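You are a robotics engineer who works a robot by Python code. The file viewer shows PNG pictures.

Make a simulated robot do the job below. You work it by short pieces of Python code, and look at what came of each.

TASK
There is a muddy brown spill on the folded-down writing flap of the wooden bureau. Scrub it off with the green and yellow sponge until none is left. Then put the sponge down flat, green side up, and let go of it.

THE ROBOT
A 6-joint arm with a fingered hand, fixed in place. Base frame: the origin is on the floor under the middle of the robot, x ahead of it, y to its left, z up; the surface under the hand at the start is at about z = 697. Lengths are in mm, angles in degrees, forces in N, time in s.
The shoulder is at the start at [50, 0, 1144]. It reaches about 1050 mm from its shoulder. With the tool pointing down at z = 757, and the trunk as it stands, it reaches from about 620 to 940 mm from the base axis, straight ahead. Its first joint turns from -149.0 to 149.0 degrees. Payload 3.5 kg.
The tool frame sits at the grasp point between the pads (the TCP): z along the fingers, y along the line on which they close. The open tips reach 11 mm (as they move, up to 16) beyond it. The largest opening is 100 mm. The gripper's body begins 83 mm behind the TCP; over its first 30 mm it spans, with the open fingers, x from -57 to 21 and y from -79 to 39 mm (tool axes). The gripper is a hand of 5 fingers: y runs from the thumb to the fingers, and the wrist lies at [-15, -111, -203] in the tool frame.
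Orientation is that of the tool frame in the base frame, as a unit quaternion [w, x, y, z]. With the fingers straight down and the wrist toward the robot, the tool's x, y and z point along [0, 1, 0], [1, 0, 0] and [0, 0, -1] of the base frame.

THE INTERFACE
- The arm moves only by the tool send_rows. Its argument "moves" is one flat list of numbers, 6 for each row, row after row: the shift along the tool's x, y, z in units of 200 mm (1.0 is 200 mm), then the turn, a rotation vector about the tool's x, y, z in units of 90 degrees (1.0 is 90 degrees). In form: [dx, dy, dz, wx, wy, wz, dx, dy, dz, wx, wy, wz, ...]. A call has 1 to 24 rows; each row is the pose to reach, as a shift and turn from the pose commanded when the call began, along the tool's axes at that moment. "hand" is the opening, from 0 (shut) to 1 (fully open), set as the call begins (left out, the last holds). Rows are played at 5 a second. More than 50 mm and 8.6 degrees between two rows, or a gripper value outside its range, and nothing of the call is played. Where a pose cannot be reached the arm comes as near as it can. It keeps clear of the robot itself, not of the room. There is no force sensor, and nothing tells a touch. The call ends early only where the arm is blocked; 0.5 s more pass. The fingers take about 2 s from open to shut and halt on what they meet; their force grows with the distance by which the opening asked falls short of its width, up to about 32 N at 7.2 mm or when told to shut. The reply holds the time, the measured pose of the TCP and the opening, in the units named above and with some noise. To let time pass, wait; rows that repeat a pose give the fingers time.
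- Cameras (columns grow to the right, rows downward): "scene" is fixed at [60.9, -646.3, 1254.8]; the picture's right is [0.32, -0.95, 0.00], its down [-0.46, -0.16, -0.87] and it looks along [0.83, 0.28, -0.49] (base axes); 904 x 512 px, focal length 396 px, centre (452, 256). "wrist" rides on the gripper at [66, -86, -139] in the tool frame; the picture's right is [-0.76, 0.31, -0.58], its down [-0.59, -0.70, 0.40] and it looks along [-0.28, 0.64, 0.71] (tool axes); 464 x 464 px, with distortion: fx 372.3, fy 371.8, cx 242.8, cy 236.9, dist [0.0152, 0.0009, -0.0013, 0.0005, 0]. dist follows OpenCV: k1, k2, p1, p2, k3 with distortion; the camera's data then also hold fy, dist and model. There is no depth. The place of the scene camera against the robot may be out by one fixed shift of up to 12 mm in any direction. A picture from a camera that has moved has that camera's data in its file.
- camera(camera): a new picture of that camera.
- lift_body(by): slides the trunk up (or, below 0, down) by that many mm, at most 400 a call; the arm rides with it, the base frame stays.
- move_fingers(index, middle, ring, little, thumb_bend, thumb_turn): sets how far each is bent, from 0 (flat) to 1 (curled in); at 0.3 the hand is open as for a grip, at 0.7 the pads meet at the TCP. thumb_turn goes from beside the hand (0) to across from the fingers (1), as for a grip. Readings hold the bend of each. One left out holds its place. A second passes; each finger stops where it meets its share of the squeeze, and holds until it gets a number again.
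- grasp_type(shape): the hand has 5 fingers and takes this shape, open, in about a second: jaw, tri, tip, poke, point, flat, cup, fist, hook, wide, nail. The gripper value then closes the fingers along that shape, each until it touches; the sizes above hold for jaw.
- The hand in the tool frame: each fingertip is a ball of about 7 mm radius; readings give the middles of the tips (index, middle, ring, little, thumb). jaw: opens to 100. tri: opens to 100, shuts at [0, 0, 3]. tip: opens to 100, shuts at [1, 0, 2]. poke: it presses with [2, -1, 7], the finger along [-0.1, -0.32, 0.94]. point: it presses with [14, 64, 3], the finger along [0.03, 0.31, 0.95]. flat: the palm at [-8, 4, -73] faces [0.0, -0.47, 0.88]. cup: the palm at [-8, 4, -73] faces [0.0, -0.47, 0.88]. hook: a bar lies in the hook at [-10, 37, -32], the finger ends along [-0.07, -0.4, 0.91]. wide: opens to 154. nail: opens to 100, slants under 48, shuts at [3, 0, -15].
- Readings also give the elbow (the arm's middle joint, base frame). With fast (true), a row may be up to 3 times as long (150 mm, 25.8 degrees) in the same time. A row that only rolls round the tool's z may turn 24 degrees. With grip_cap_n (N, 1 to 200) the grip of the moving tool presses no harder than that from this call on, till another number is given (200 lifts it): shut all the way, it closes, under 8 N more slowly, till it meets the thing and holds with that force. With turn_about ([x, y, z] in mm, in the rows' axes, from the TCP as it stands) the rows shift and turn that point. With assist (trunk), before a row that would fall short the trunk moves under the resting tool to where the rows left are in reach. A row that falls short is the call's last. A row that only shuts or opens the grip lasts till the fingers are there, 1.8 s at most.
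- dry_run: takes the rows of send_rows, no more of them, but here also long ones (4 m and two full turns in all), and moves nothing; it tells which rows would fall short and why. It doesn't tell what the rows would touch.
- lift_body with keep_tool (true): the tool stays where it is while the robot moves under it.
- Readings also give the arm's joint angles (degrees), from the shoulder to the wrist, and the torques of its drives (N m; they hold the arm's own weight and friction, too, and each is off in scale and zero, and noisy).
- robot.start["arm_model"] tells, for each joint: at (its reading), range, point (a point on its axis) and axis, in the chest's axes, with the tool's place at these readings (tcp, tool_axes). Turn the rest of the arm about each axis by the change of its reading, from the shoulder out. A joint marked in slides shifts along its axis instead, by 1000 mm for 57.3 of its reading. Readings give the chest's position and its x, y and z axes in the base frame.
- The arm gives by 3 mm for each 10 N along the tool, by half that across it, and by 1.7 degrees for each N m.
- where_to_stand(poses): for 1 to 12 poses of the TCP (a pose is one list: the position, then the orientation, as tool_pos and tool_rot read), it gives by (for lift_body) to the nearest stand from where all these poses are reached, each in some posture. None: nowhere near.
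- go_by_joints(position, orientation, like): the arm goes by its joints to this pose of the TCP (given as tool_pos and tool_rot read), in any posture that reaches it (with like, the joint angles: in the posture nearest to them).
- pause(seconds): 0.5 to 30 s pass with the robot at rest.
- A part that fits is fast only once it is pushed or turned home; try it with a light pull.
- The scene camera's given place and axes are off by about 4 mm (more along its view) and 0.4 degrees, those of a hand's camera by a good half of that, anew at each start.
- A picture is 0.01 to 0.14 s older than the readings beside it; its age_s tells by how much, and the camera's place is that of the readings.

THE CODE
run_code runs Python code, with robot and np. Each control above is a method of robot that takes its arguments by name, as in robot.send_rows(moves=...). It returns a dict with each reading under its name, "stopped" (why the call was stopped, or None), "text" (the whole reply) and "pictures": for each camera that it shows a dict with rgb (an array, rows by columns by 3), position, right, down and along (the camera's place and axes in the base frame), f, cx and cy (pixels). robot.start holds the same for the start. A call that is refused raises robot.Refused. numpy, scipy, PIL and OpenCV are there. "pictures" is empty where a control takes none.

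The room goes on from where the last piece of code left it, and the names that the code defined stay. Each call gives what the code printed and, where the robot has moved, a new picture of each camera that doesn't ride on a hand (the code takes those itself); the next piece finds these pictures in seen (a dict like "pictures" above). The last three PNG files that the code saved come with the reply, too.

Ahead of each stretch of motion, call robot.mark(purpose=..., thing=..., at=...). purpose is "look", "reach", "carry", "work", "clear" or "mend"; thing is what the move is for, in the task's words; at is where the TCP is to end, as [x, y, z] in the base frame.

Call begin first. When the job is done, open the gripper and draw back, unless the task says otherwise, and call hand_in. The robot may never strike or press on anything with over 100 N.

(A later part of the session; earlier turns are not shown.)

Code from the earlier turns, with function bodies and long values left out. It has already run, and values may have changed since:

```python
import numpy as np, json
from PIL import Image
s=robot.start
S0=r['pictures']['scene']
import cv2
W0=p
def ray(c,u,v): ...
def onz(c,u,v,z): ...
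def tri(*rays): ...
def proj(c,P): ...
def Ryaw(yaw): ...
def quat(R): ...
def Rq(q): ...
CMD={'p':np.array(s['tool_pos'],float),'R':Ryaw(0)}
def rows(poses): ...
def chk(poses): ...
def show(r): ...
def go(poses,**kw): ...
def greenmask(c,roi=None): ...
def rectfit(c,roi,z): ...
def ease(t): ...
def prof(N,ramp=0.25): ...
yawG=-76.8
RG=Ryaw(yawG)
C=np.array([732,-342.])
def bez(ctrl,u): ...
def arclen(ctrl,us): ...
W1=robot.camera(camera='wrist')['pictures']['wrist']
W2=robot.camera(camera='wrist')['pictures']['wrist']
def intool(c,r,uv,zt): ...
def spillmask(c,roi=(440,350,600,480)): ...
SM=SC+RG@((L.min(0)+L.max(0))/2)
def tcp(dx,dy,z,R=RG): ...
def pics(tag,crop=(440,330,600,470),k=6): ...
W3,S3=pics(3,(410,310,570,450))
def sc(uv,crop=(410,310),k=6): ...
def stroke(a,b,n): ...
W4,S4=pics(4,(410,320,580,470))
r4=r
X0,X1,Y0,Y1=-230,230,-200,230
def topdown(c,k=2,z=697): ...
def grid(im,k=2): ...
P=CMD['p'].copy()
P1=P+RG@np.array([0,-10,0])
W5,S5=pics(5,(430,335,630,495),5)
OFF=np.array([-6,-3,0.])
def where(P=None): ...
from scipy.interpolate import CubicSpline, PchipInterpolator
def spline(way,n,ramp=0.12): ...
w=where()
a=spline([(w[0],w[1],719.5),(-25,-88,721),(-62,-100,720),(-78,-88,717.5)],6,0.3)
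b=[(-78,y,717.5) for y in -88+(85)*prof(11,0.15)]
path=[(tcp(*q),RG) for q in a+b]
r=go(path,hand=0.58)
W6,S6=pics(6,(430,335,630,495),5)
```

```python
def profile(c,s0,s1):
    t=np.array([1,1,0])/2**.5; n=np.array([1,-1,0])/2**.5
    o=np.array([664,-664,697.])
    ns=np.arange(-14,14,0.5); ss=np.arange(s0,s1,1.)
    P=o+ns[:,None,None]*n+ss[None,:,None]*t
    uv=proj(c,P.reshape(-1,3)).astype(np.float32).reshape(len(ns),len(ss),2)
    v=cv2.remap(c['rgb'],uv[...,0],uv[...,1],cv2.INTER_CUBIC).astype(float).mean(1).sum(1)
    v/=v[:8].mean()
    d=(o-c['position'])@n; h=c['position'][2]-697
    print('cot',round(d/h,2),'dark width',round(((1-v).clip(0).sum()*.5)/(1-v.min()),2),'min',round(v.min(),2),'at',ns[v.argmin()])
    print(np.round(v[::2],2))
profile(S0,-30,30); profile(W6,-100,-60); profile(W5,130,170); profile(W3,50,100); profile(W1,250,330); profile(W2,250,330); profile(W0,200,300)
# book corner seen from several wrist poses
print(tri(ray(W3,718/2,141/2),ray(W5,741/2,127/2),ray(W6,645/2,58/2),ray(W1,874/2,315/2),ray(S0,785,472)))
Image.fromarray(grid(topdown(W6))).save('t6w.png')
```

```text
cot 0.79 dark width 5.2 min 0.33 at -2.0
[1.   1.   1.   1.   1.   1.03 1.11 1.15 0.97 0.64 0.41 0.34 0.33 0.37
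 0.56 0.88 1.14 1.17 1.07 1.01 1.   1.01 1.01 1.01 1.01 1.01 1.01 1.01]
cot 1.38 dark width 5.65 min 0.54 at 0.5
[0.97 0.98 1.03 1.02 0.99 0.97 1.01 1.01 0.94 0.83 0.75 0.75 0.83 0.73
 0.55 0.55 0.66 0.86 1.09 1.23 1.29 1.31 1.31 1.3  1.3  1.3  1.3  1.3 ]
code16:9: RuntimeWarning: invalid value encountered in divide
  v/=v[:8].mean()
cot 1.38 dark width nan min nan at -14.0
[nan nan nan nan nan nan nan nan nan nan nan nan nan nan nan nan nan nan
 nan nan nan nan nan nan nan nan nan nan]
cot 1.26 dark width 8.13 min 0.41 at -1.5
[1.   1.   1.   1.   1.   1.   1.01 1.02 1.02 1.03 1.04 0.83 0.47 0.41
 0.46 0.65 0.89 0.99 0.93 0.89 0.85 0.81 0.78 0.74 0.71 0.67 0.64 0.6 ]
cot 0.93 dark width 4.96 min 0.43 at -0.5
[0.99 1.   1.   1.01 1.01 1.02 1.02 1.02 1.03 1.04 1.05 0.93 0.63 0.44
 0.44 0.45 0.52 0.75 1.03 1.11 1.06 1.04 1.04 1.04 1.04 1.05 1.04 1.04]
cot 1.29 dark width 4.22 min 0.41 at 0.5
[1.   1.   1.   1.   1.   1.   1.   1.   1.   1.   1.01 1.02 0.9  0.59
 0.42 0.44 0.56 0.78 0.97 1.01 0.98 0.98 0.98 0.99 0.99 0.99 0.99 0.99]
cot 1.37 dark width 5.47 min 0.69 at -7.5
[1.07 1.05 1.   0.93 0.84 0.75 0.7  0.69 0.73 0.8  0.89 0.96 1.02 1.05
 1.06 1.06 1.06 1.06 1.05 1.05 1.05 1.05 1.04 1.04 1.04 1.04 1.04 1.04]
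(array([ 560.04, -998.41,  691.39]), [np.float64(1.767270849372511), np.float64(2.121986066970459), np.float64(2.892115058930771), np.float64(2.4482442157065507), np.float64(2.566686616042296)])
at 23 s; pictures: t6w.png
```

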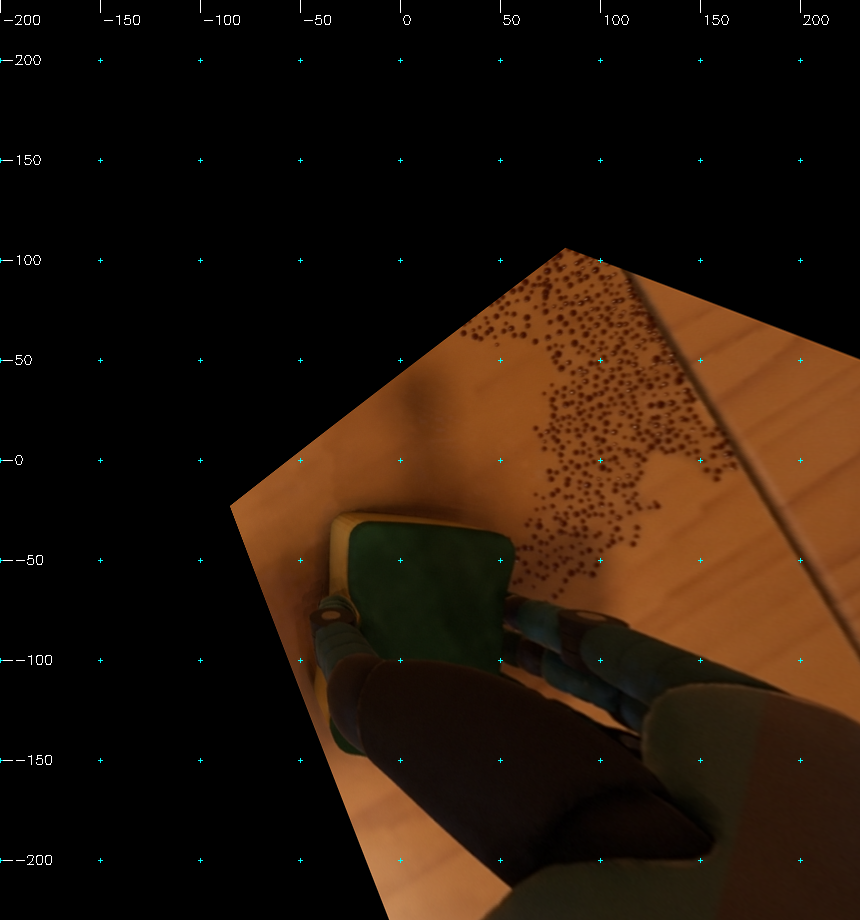

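```python
OFF=np.array([-7,-6,0.])
w=where(); print(w)
Z=717
q=spline([(w[0],w[1],717.5),(-77,55,Z),(-52,105,Z),(-20,148,Z),(12,146,Z)],24,0.08)
path=[(tcp(*x),RG) for x in q]
print(chk(path)); print(robot.dry_run(moves=rows(path))['text'])
robot.mark(purpose='work',thing='muddy brown spill',at=[float(x) for x in path[-1][0]])
r=go(path)
W7,S7=pics(7,(430,335,650,505),5)
Image.fromarray(grid(topdown(S7))).save('t7s.png')
```

```text
[-79.   -6.  -20.5]
(24, np.float64(9.04494552024122), 0)
would fall short: row 20, 21, 22, 23, 24 (row 20: joint 3 at its end (1 is at the shoulder); short by 10.0 mm and 0.0 degrees; the last pose is in reach with the trunk moved by -100.0 mm; with assist the robot looks for a place from which the rows are in reach)
fingertips at the last pose, as now bent (base frame): [[593.0, -772.0, 712.0], [576.0, -775.0, 713.0], [559.0, -775.0, 715.0], [545.0, -779.0, 728.0], [572.0, -707.0, 713.0]]
t 26.8 stopped None pos [539.6, -749.1, 719.5] err [-38.79  -7.19   2.5 ] roterr [0.23 0.03 0.24] open 51.7
 joints [55.1, 74.2, 0.0, 19.3, -19.6, -41.0, 32.5] tq [-2.16, 24.27, -0.36, -10.31, -0.25, 1.16, 0.04] chest [-0.3, -0.0, 1144.2]
 tips [[7.1, 33.6, 3.9], [-11.2, 32.2, 3.3], [-27.7, 28.9, 0.9], [-41.5, 28.9, -12.3], [0.6, -35.2, 3.2]] [0.49, 0.51, 0.53, 0.55, 0.5, 1.0]
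at 27 s; pictures: scene, w7.png, s7.png, t7s.png
```

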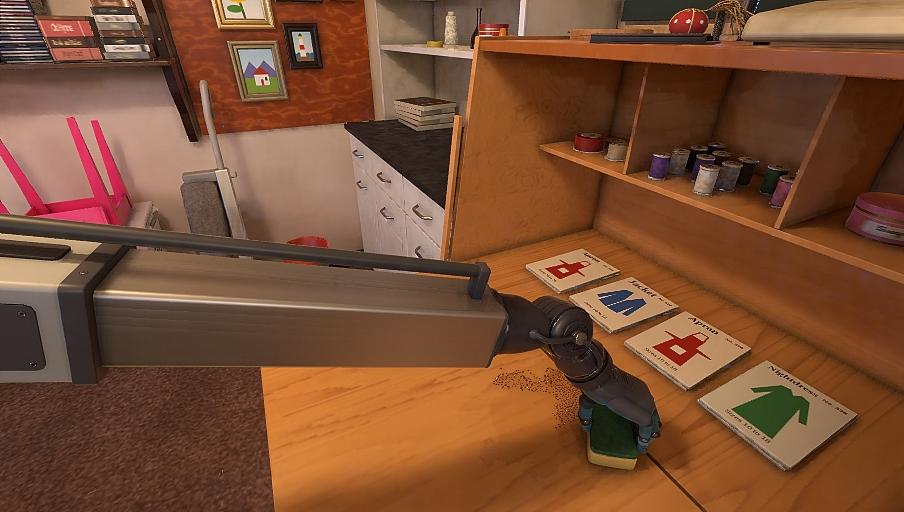

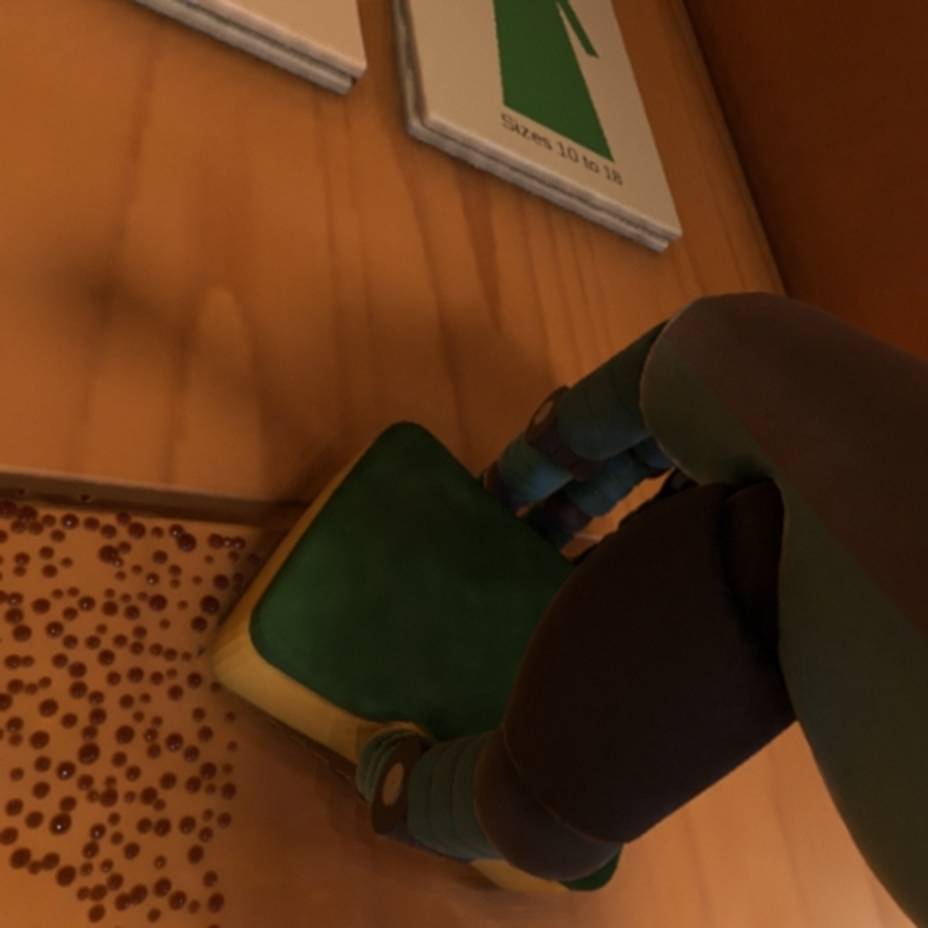

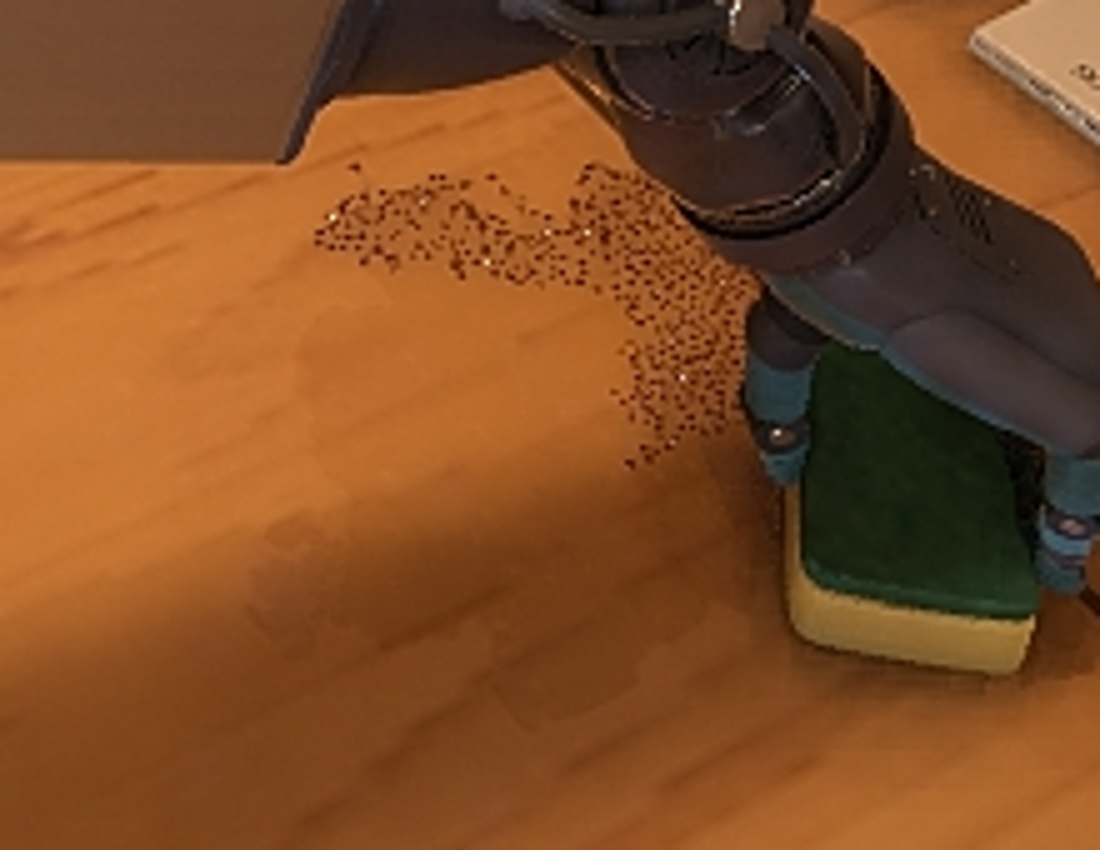

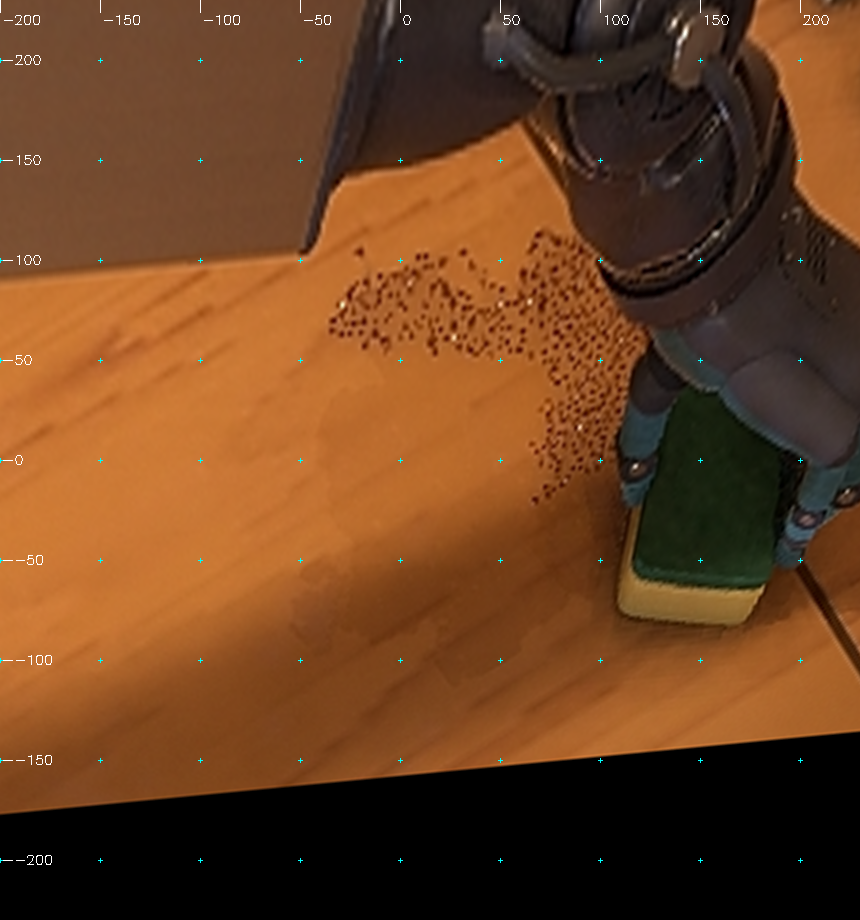

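```python
print(r['text'])
print(path[18][0],path[19][0],path[20][0])
print(robot.dry_run(moves=[0,0,0,0,0,0])['text'])
poses=[list(tcp(x,y,717))+quat(RG) for x,y in [(-20,150),(30,135),(85,100),(85,-30),(-80,-60)]]
print(robot.where_to_stand(poses=poses)['text'])
Image.fromarray(W7['rgb']).crop((0,215,160,345)).resize((1120,910),Image.LANCZOS).save('w7z.png')
```

```text
time: 26.8
tool_pos: [539.6, -749.1, 719.5]
tool_rot: [-0.002, 0.993, 0.117, 0.0]
opening: 51.7
shape: jaw
bend: [0.49, 0.51, 0.53, 0.55, 0.5, 1.0]
fingertips: [[7.1, 33.6, 3.9], [-11.2, 32.2, 3.3], [-27.7, 28.9, 0.9], [-41.5, 28.9, -12.3], [0.6, -35.2, 3.2]]
joint angles: [55.1, 74.2, 0.0, 19.3, -19.6, -41.0, 32.5]
joint torques: [-2.16, 24.27, -0.36, -10.31, -0.25, 1.16, 0.04]
elbow: [446.4, -563.7, 948.9]
out of reach, approached as far as the arm can: row 19 (row 19: joint 3 at its end (1 is at the shoulder); short by 4.0 mm and 0.0 degrees)
joints allow a turn about the tool's z of: [0.0, -20.0]
trunk travel left (down, up): [-639.0, 71.0]
chest position: [-0.3, -0.0, 1144.2]
chest axes: [[1.0, 0.0, 0.0009], [0.0, 1.0, 0.0008], [-0.0009, -0.0008, 1.0]]
[ 540.69 -750.48  717.  ] [ 549.54 -750.73  717.  ] [ 558.32 -748.55  717.  ]
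every row is in reach
fingertips at the last pose, as now bent (base frame): [[552.0, -779.0, 713.0], [535.0, -782.0, 714.0], [518.0, -782.0, 716.0], [504.0, -786.0, 729.0], [531.0, -714.0, 714.0]]
by: None
at 27 s; pictures: scene, w7z.png
```

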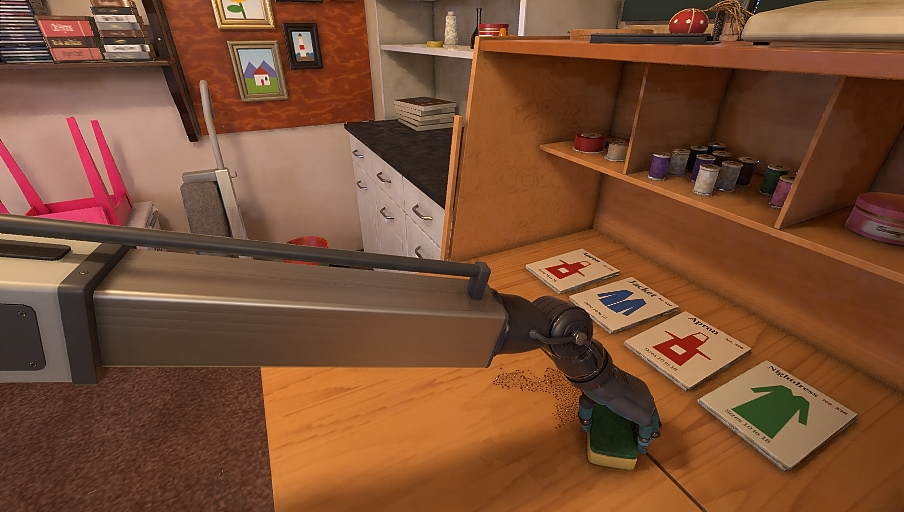

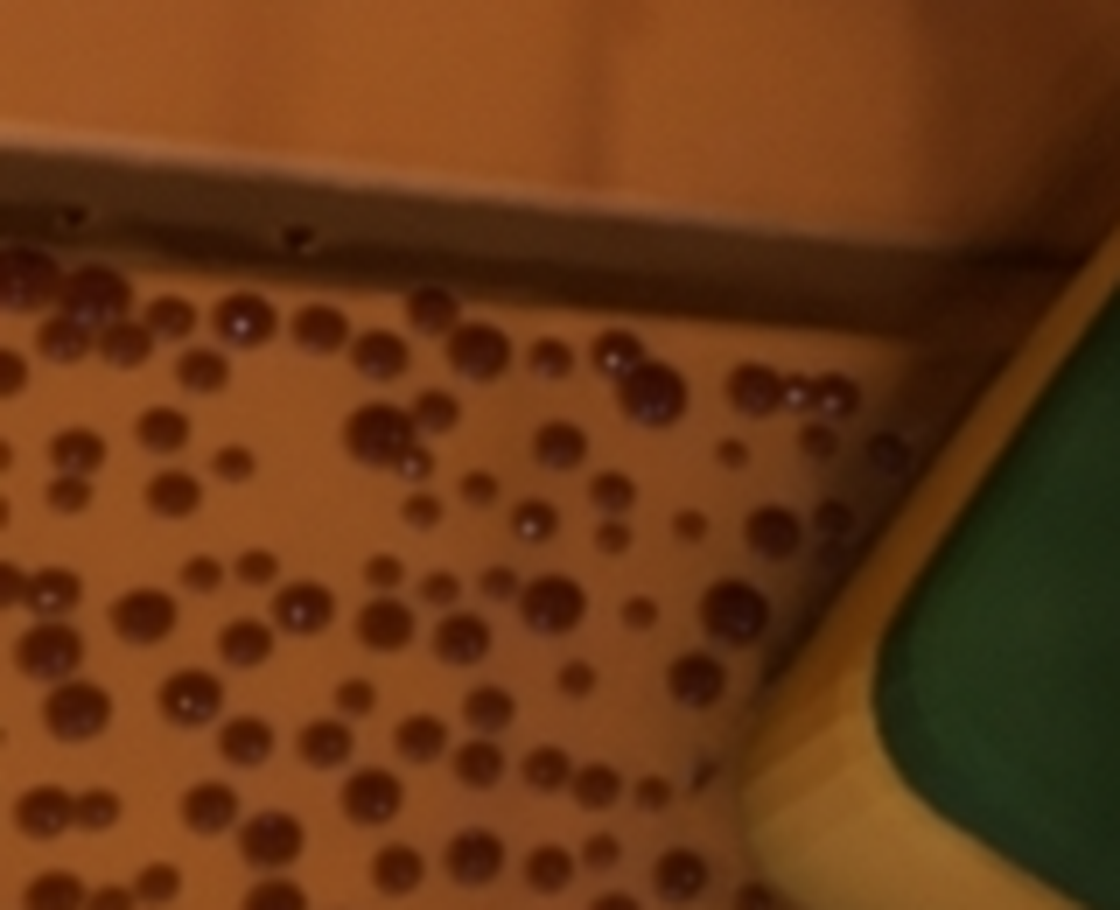

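```python
import re
def sync():
    t=robot.dry_run(moves=[0,0,0,0,0,0])['text']; T=np.array(eval(t.split('(base frame):')[1].strip()))
    return (T-np.array(r['fingertips'])@CMD['R'].T).mean(0)
CMD['p']=sync(); print(CMD['p'])
OFF=np.array([-8,-5,0.])
w=where(); print(w)
def run(path,purpose='work',thing='muddy brown spill',**kw):
    print(chk(path)); t=robot.dry_run(moves=rows(path))['text']; print(t.split('\n')[0])
    if not t.startswith('every'): return None
    robot.mark(purpose=purpose,thing=thing,at=[float(x) for x in path[-1][0]])
    return go(path,**kw)
q=spline([(w[0],w[1],Z),(10,118,Z),(55,93,Z),(84,68,Z),(86,20,Z),(84,-32,Z)],24,0.06)
rr=run([(tcp(*x),RG) for x in q])
if rr:
    r=rr
    W8,S8=pics(8,(430,335,650,505),5)
    Image.fromarray(grid(topdown(S8))).save('t8s.png')
```

```text
[ 538.12 -748.07  717.  ]
[-29.61 143.8  -20.  ]
(24, np.float64(10.339504233278523), 0)
every row is in reach
t 32.4 stopped None pos [609.1, -551.0, 716.7] err [ 0.52 -0.03 -0.3 ] roterr [0.   0.   0.35] open 52.5
 joints [40.6, 71.9, 0.0, 13.8, -30.2, -44.6, 52.5] tq [-2.82, 19.94, -0.39, -13.08, -0.08, 0.28, -0.17] chest [-0.2, 0.5, 1144.3]
 tips [[7.1, 33.6, 3.9], [-11.2, 32.2, 3.3], [-27.7, 28.9, 0.9], [-41.5, 28.9, -12.3], [0.6, -35.1, 2.6]] [0.48, 0.5, 0.53, 0.54, 0.5, 0.99]
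at 32 s; pictures: scene, w8.png, s8.png, t8s.png
```

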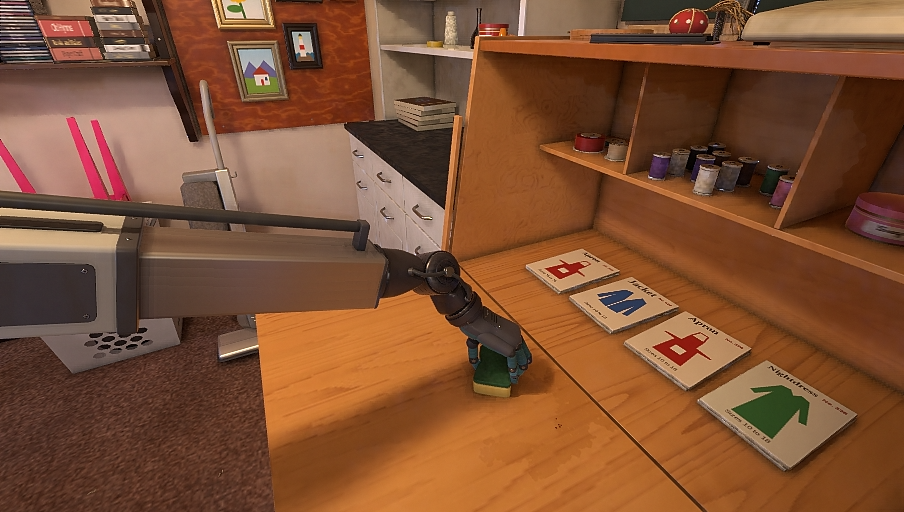

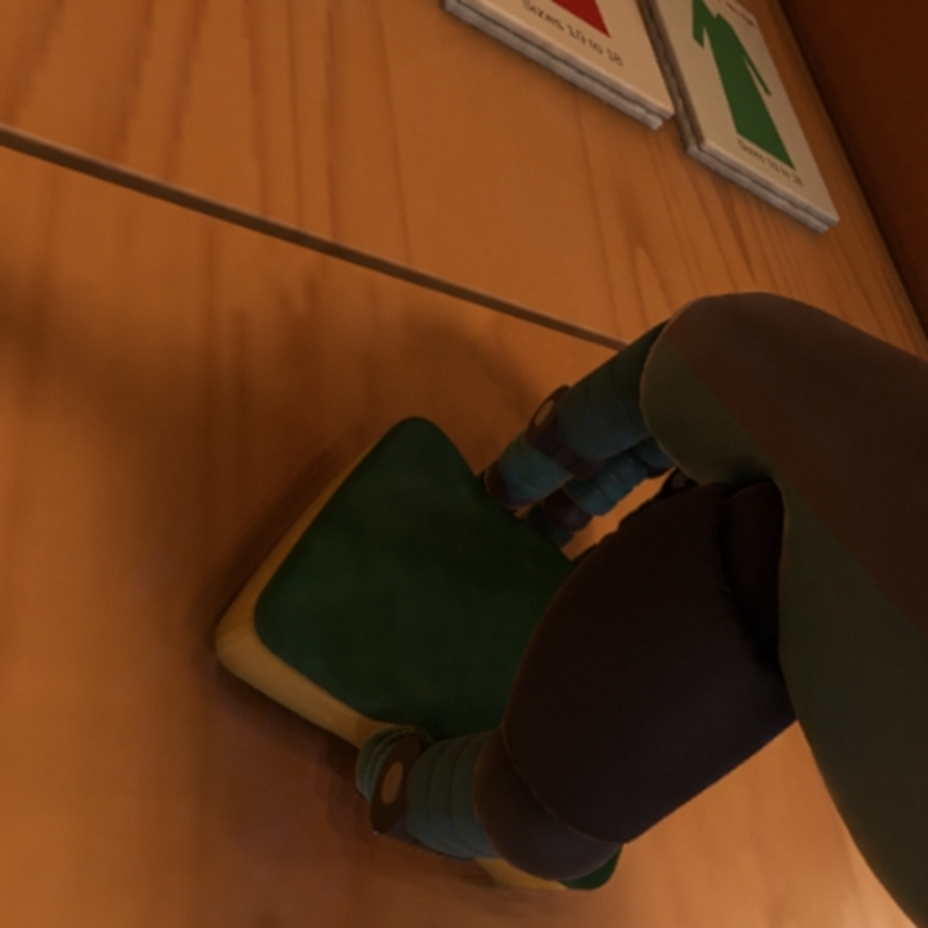

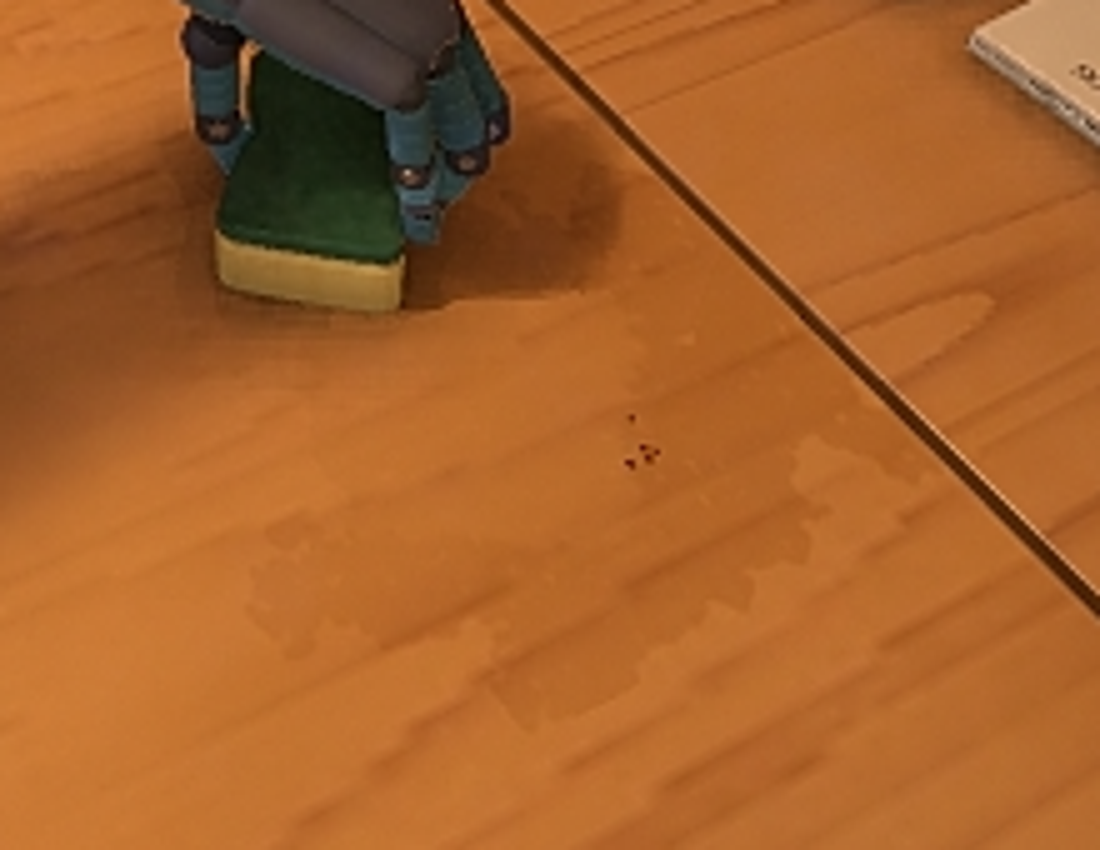

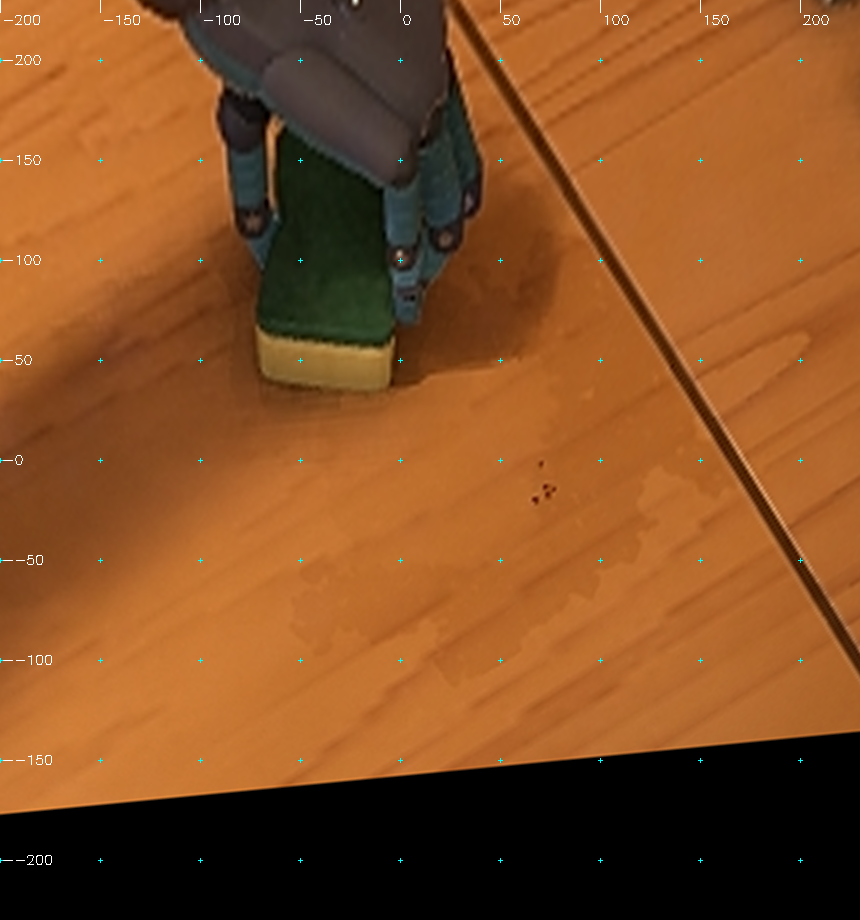

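```python
def avg(n=6):
    c=dict(robot.camera(camera='scene')['pictures']['scene']); A=[c['rgb'].astype(np.float32)]
    for i in range(n-1): A.append(robot.camera(camera='scene')['pictures']['scene']['rgb'].astype(np.float32))
    c['rgb']=np.mean(A,0); return c
def fl(c):
    d=dict(c); d['rgb']=c['rgb'].astype(np.float32); return d
B0=fl(S0); B0['rgb']=(S0['rgb'].astype(np.float32)+s['pictures']['scene']['rgb'].astype(np.float32))/2
def ratio(c,B=None):
    B=B or B0
    a=cv2.GaussianBlur(topdown(fl(c)),(0,0),2);b=cv2.GaussianBlur(topdown(B),(0,0),2)
    return (a+1)/(b+1)
def vis(c,lo=0.8,hi=1.1):
    R=ratio(c); return grid(np.clip((R-lo)/(hi-lo)*255,0,255).astype(np.uint8))
A8=avg()
Image.fromarray(vis(A8)).save('r8.png'); Image.fromarray(vis(S7)).save('r7.png')
def at(R,dx,dy,h=8): 
    i,j=int((X1-dx)*2),int((dy-Y0)*2); return R[i-h:i+h,j-h:j+h].mean((0,1))
np.set_printoptions(precision=3)
R8=ratio(A8);R7=ratio(S7)
for q_ in [(-75,-35),(-70,10),(-95,40),(-40,100),(20,110),(10,-35),(20,40),(-120,100),(-100,-80),(20,-60)]:
    print(q_,at(R7,*q_),at(R8,*q_))
print(robot.camera(camera='scene').keys())
```

```text
(-75, -35) [0.642 0.594 0.597] [0.942 0.919 0.892]
(-70, 10) [0.586 0.529 0.466] [0.93  0.903 0.853]
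(-95, 40) [0.591 0.54  0.508] [0.934 0.906 0.855]
(-40, 100) [0.448 0.385 0.311] [0.932 0.895 0.826]
(20, 110) [0.523 0.572 0.825] [0.921 0.881 0.789]
(10, -35) [0.964 0.954 0.928] [0.877 0.866 0.84 ]
(20, 40) [0.965 0.947 0.892] [0.976 0.96  0.918]
(-120, 100) [0.857 0.845 0.828] [0.994 0.997 0.995]
(-100, -80) [0.661 0.612 0.579] [0.976 0.978 0.972]
(20, -60) [0.986 0.991 0.988] [0.686 0.661 0.643]
dict_keys(['stopped', 'text', 'taken', 'pictures'])
at 32 s; pictures: r8.png, r7.png
```

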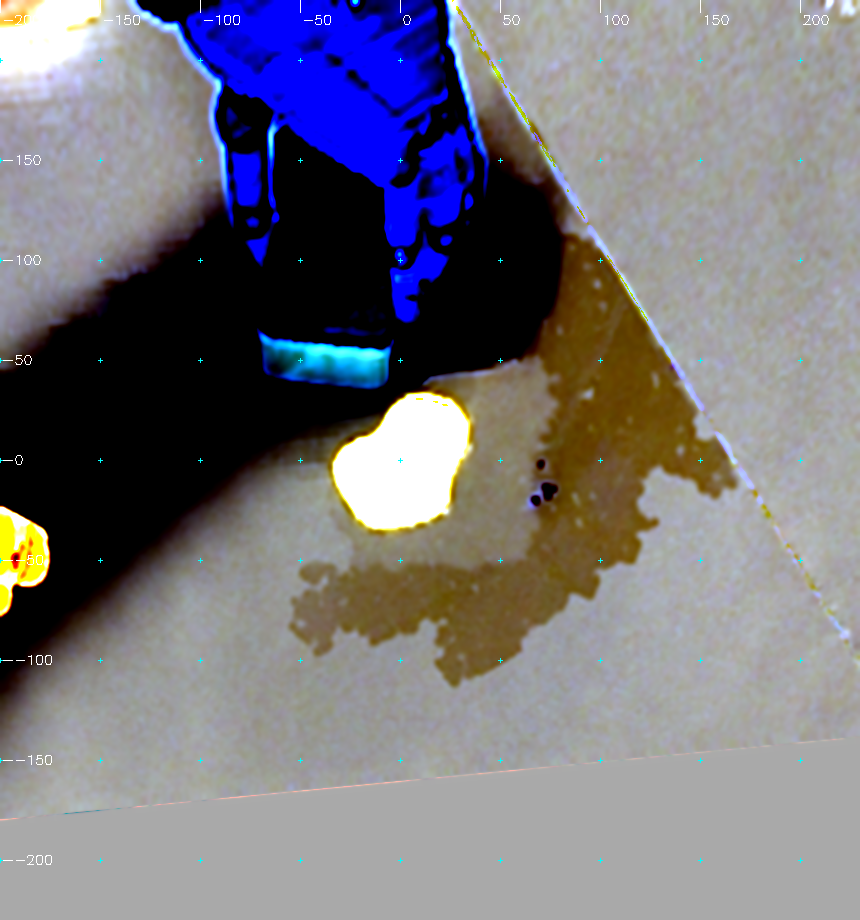

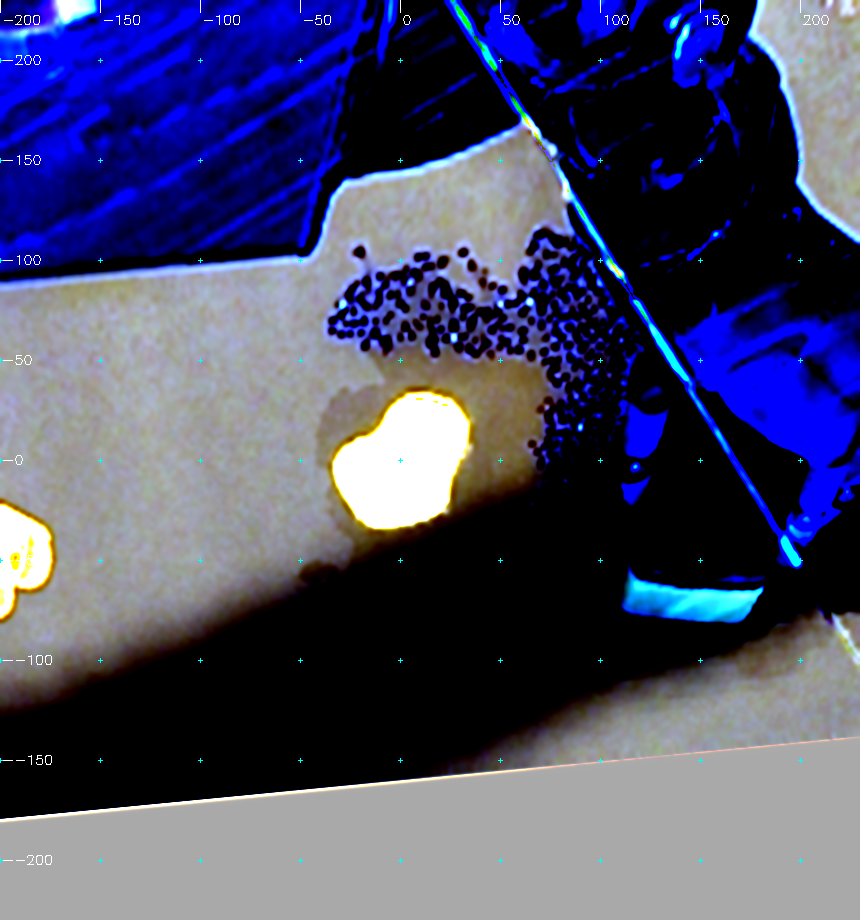

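```python
w=where(); print(w)
a=spline([(w[0],w[1],Z),(40,-22,Z),(2,10,Z),(-10,50,Z),(-10,92,Z)],14,0.12)
b=spline([(-10,92,Z),(-8,30,Z),(0,-20,Z),(15,-55,Z)],10,0.2)
rr=run([(tcp(*x),RG) for x in a+b])
if rr:
    r=rr
    W9,S9=pics(9,(430,335,650,505),5)
    A9=avg(); Image.fromarray(vis(A9)).save('r9.png')
    R9=ratio(A9)
    for q_ in [(-75,-35),(-70,10),(-95,40),(-40,100),(20,110),(20,90),(80,90),(0,145),(-120,100)]:
        print(q_,at(R8,*q_),at(R9,*q_))
```

```text
[ 84. -32. -20.]
(24, np.float64(17.52456179354023), 0)
every row is in reach
t 37.5 stopped None pos [538.3, -544.1, 717.1] err [2.144 0.23  0.1  ] roterr [0.    0.    0.354] open 52.5
 joints [44.4, 70.3, 0.0, 10.7, -28.9, -41.6, 49.1] tq [-2.91, 18.0, -0.32, -13.44, 0.06, 0.58, -0.11] chest [-0.4, 0.5, 1144.3]
 tips [[5.8, 34.5, 3.7], [-11.2, 32.2, 3.3], [-27.7, 28.9, 0.9], [-41.5, 28.9, -12.3], [0.6, -35.1, 2.6]] [0.48, 0.5, 0.53, 0.54, 0.5, 1.0]
(-75, -35) [0.942 0.919 0.892] [0.942 0.93  0.906]
(-70, 10) [0.93  0.903 0.853] [0.936 0.919 0.877]
(-95, 40) [0.934 0.906 0.855] [0.95  0.926 0.893]
(-40, 100) [0.932 0.895 0.826] [0.956 0.934 0.889]
(20, 110) [0.921 0.881 0.789] [0.938 0.91  0.841]
(20, 90) [0.917 0.878 0.795] [0.934 0.904 0.834]
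(80, 90) [0.912 0.874 0.804] [0.94  0.908 0.857]
(0, 145) [0.94  0.9   0.824] [0.956 0.928 0.876]
(-120, 100) [0.994 0.997 0.995] [0.999 0.999 0.994]
at 38 s; pictures: scene, w9.png, s9.png, r9.png
```

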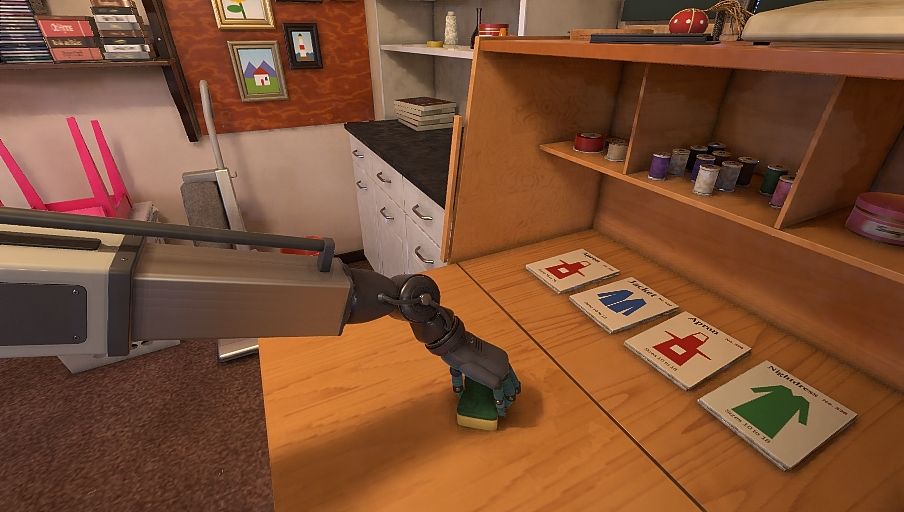

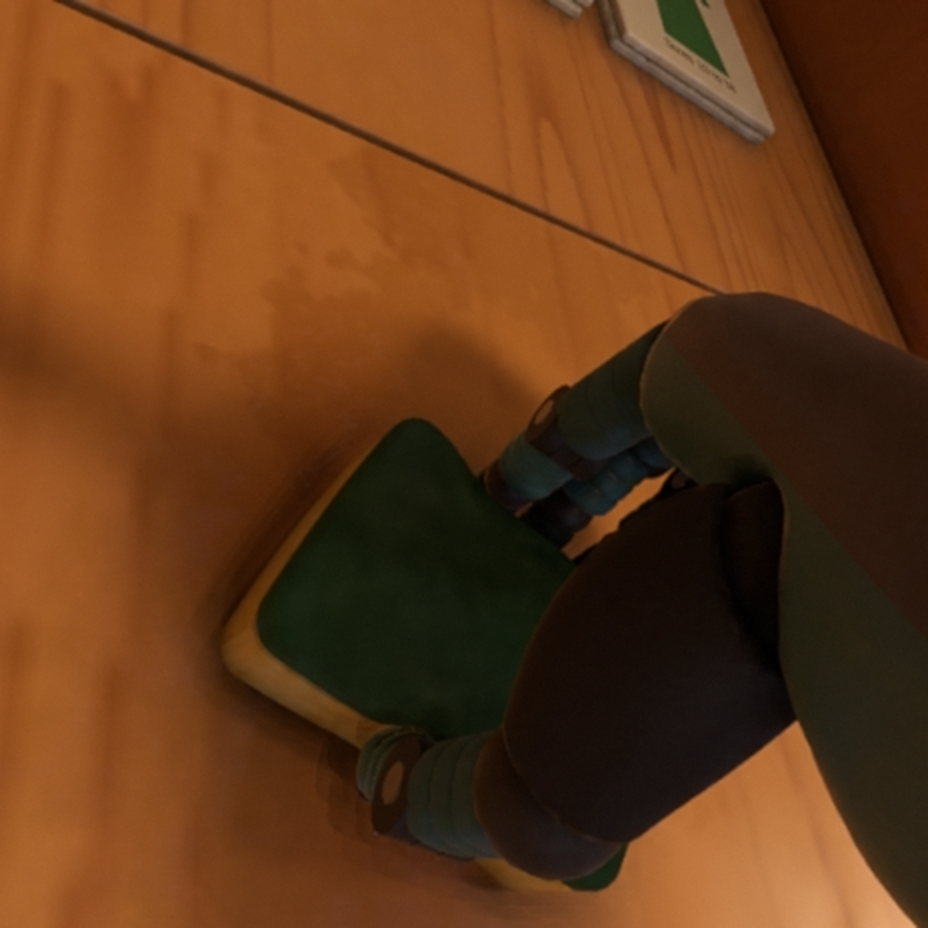

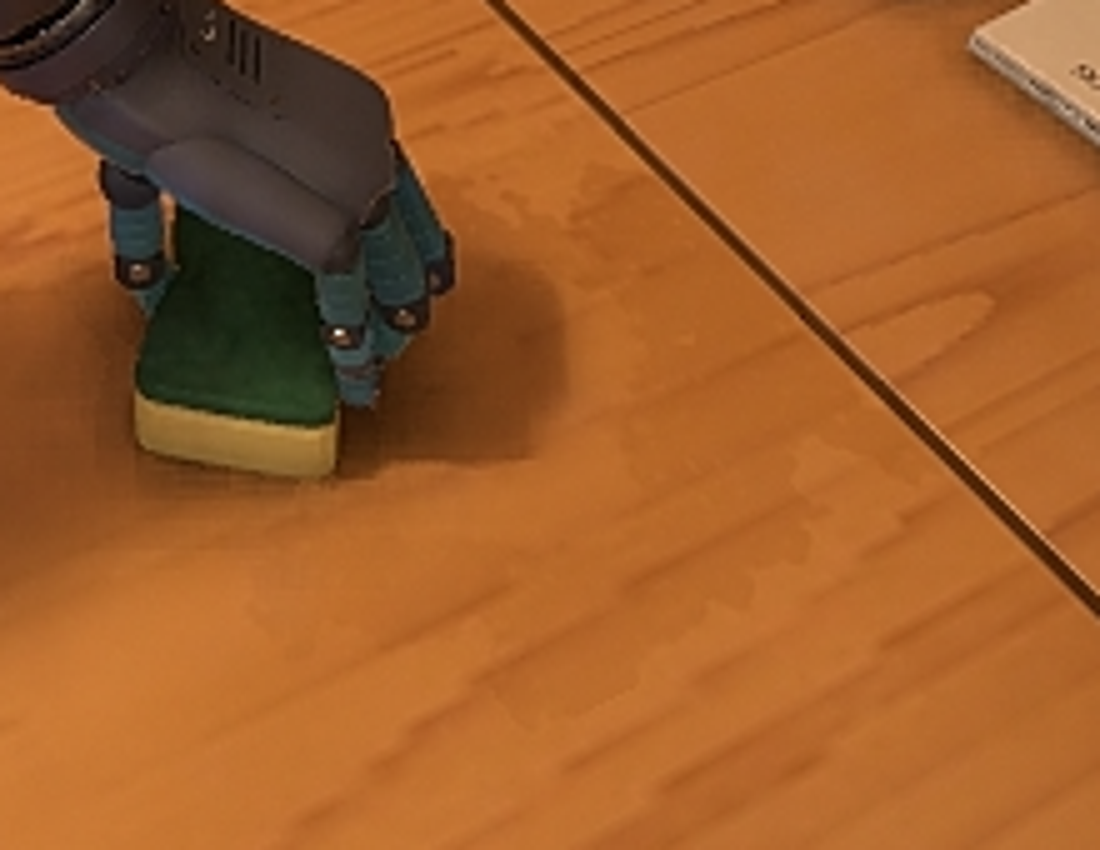

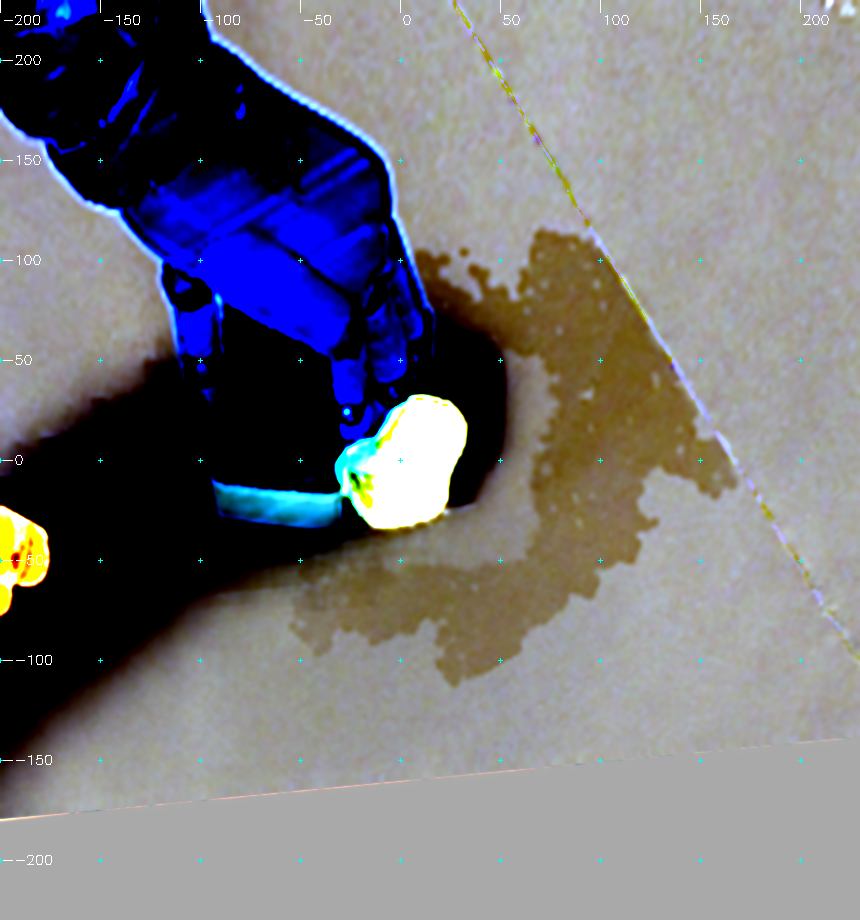

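```python
yawP=-71.0; RP=Ryaw(yawP)
D=np.r_[C,0]-RP@OFF; D[2]=719
pa=CMD['p'].copy()
us=prof(14,0.35)
pts=arclen([pa,pa+[5,5,55],D+[0,0,65],D],us)
path=[(P,Ryaw(yawG+(yawP-yawG)*min(1,u*1.15))) for P,u in zip(pts,us)]
print(np.array(pts).round(1))
rr=run(path,purpose='carry',thing='green and yellow sponge')
if rr:
    r=rr
    W10,S10=pics(10,(430,335,650,505),5)
    A10=avg(); Image.fromarray(vis(A10)).save('r10.png')
```

```text
[[ 537.1 -543.4  721.7]
 [ 543.3 -537.3  732.4]
 [ 556.8 -524.1  743.1]
 [ 575.4 -506.   751.6]
 [ 596.5 -485.4  757.6]
 [ 618.  -464.3  761.2]
 [ 639.7 -443.2  763. ]
 [ 661.4 -422.   762.9]
 [ 683.  -400.9  760.7]
 [ 704.2 -380.2  755.8]
 [ 722.9 -362.   747.6]
 [ 735.9 -349.3  735.8]
 [ 740.8 -344.5  723.8]
 [ 741.2 -344.1  719. ]]
(14, np.float64(30.320753031426364), np.float64(0.637271730431859))
every row is in reach
t 40.6 stopped None pos [742.0, -342.6, 718.4] err [ 0.808  1.523 -0.6  ] roterr [-0.301 -0.283 -0.245] open 52.3
 joints [20.6, 72.0, 0.0, 13.8, -36.2, -52.2, 68.3] tq [-1.89, 21.47, -0.3, -12.21, -0.29, 0.57, -0.13] chest [-0.8, -0.3, 1143.9]
 tips [[5.4, 32.5, 3.4], [-11.2, 32.2, 3.3], [-27.7, 28.9, 0.9], [-41.5, 28.9, -12.3], [0.6, -35.1, 2.6]] [0.48, 0.5, 0.53, 0.54, 0.5, 0.99]
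at 41 s; pictures: scene, w10.png, s10.png, r10.png
```

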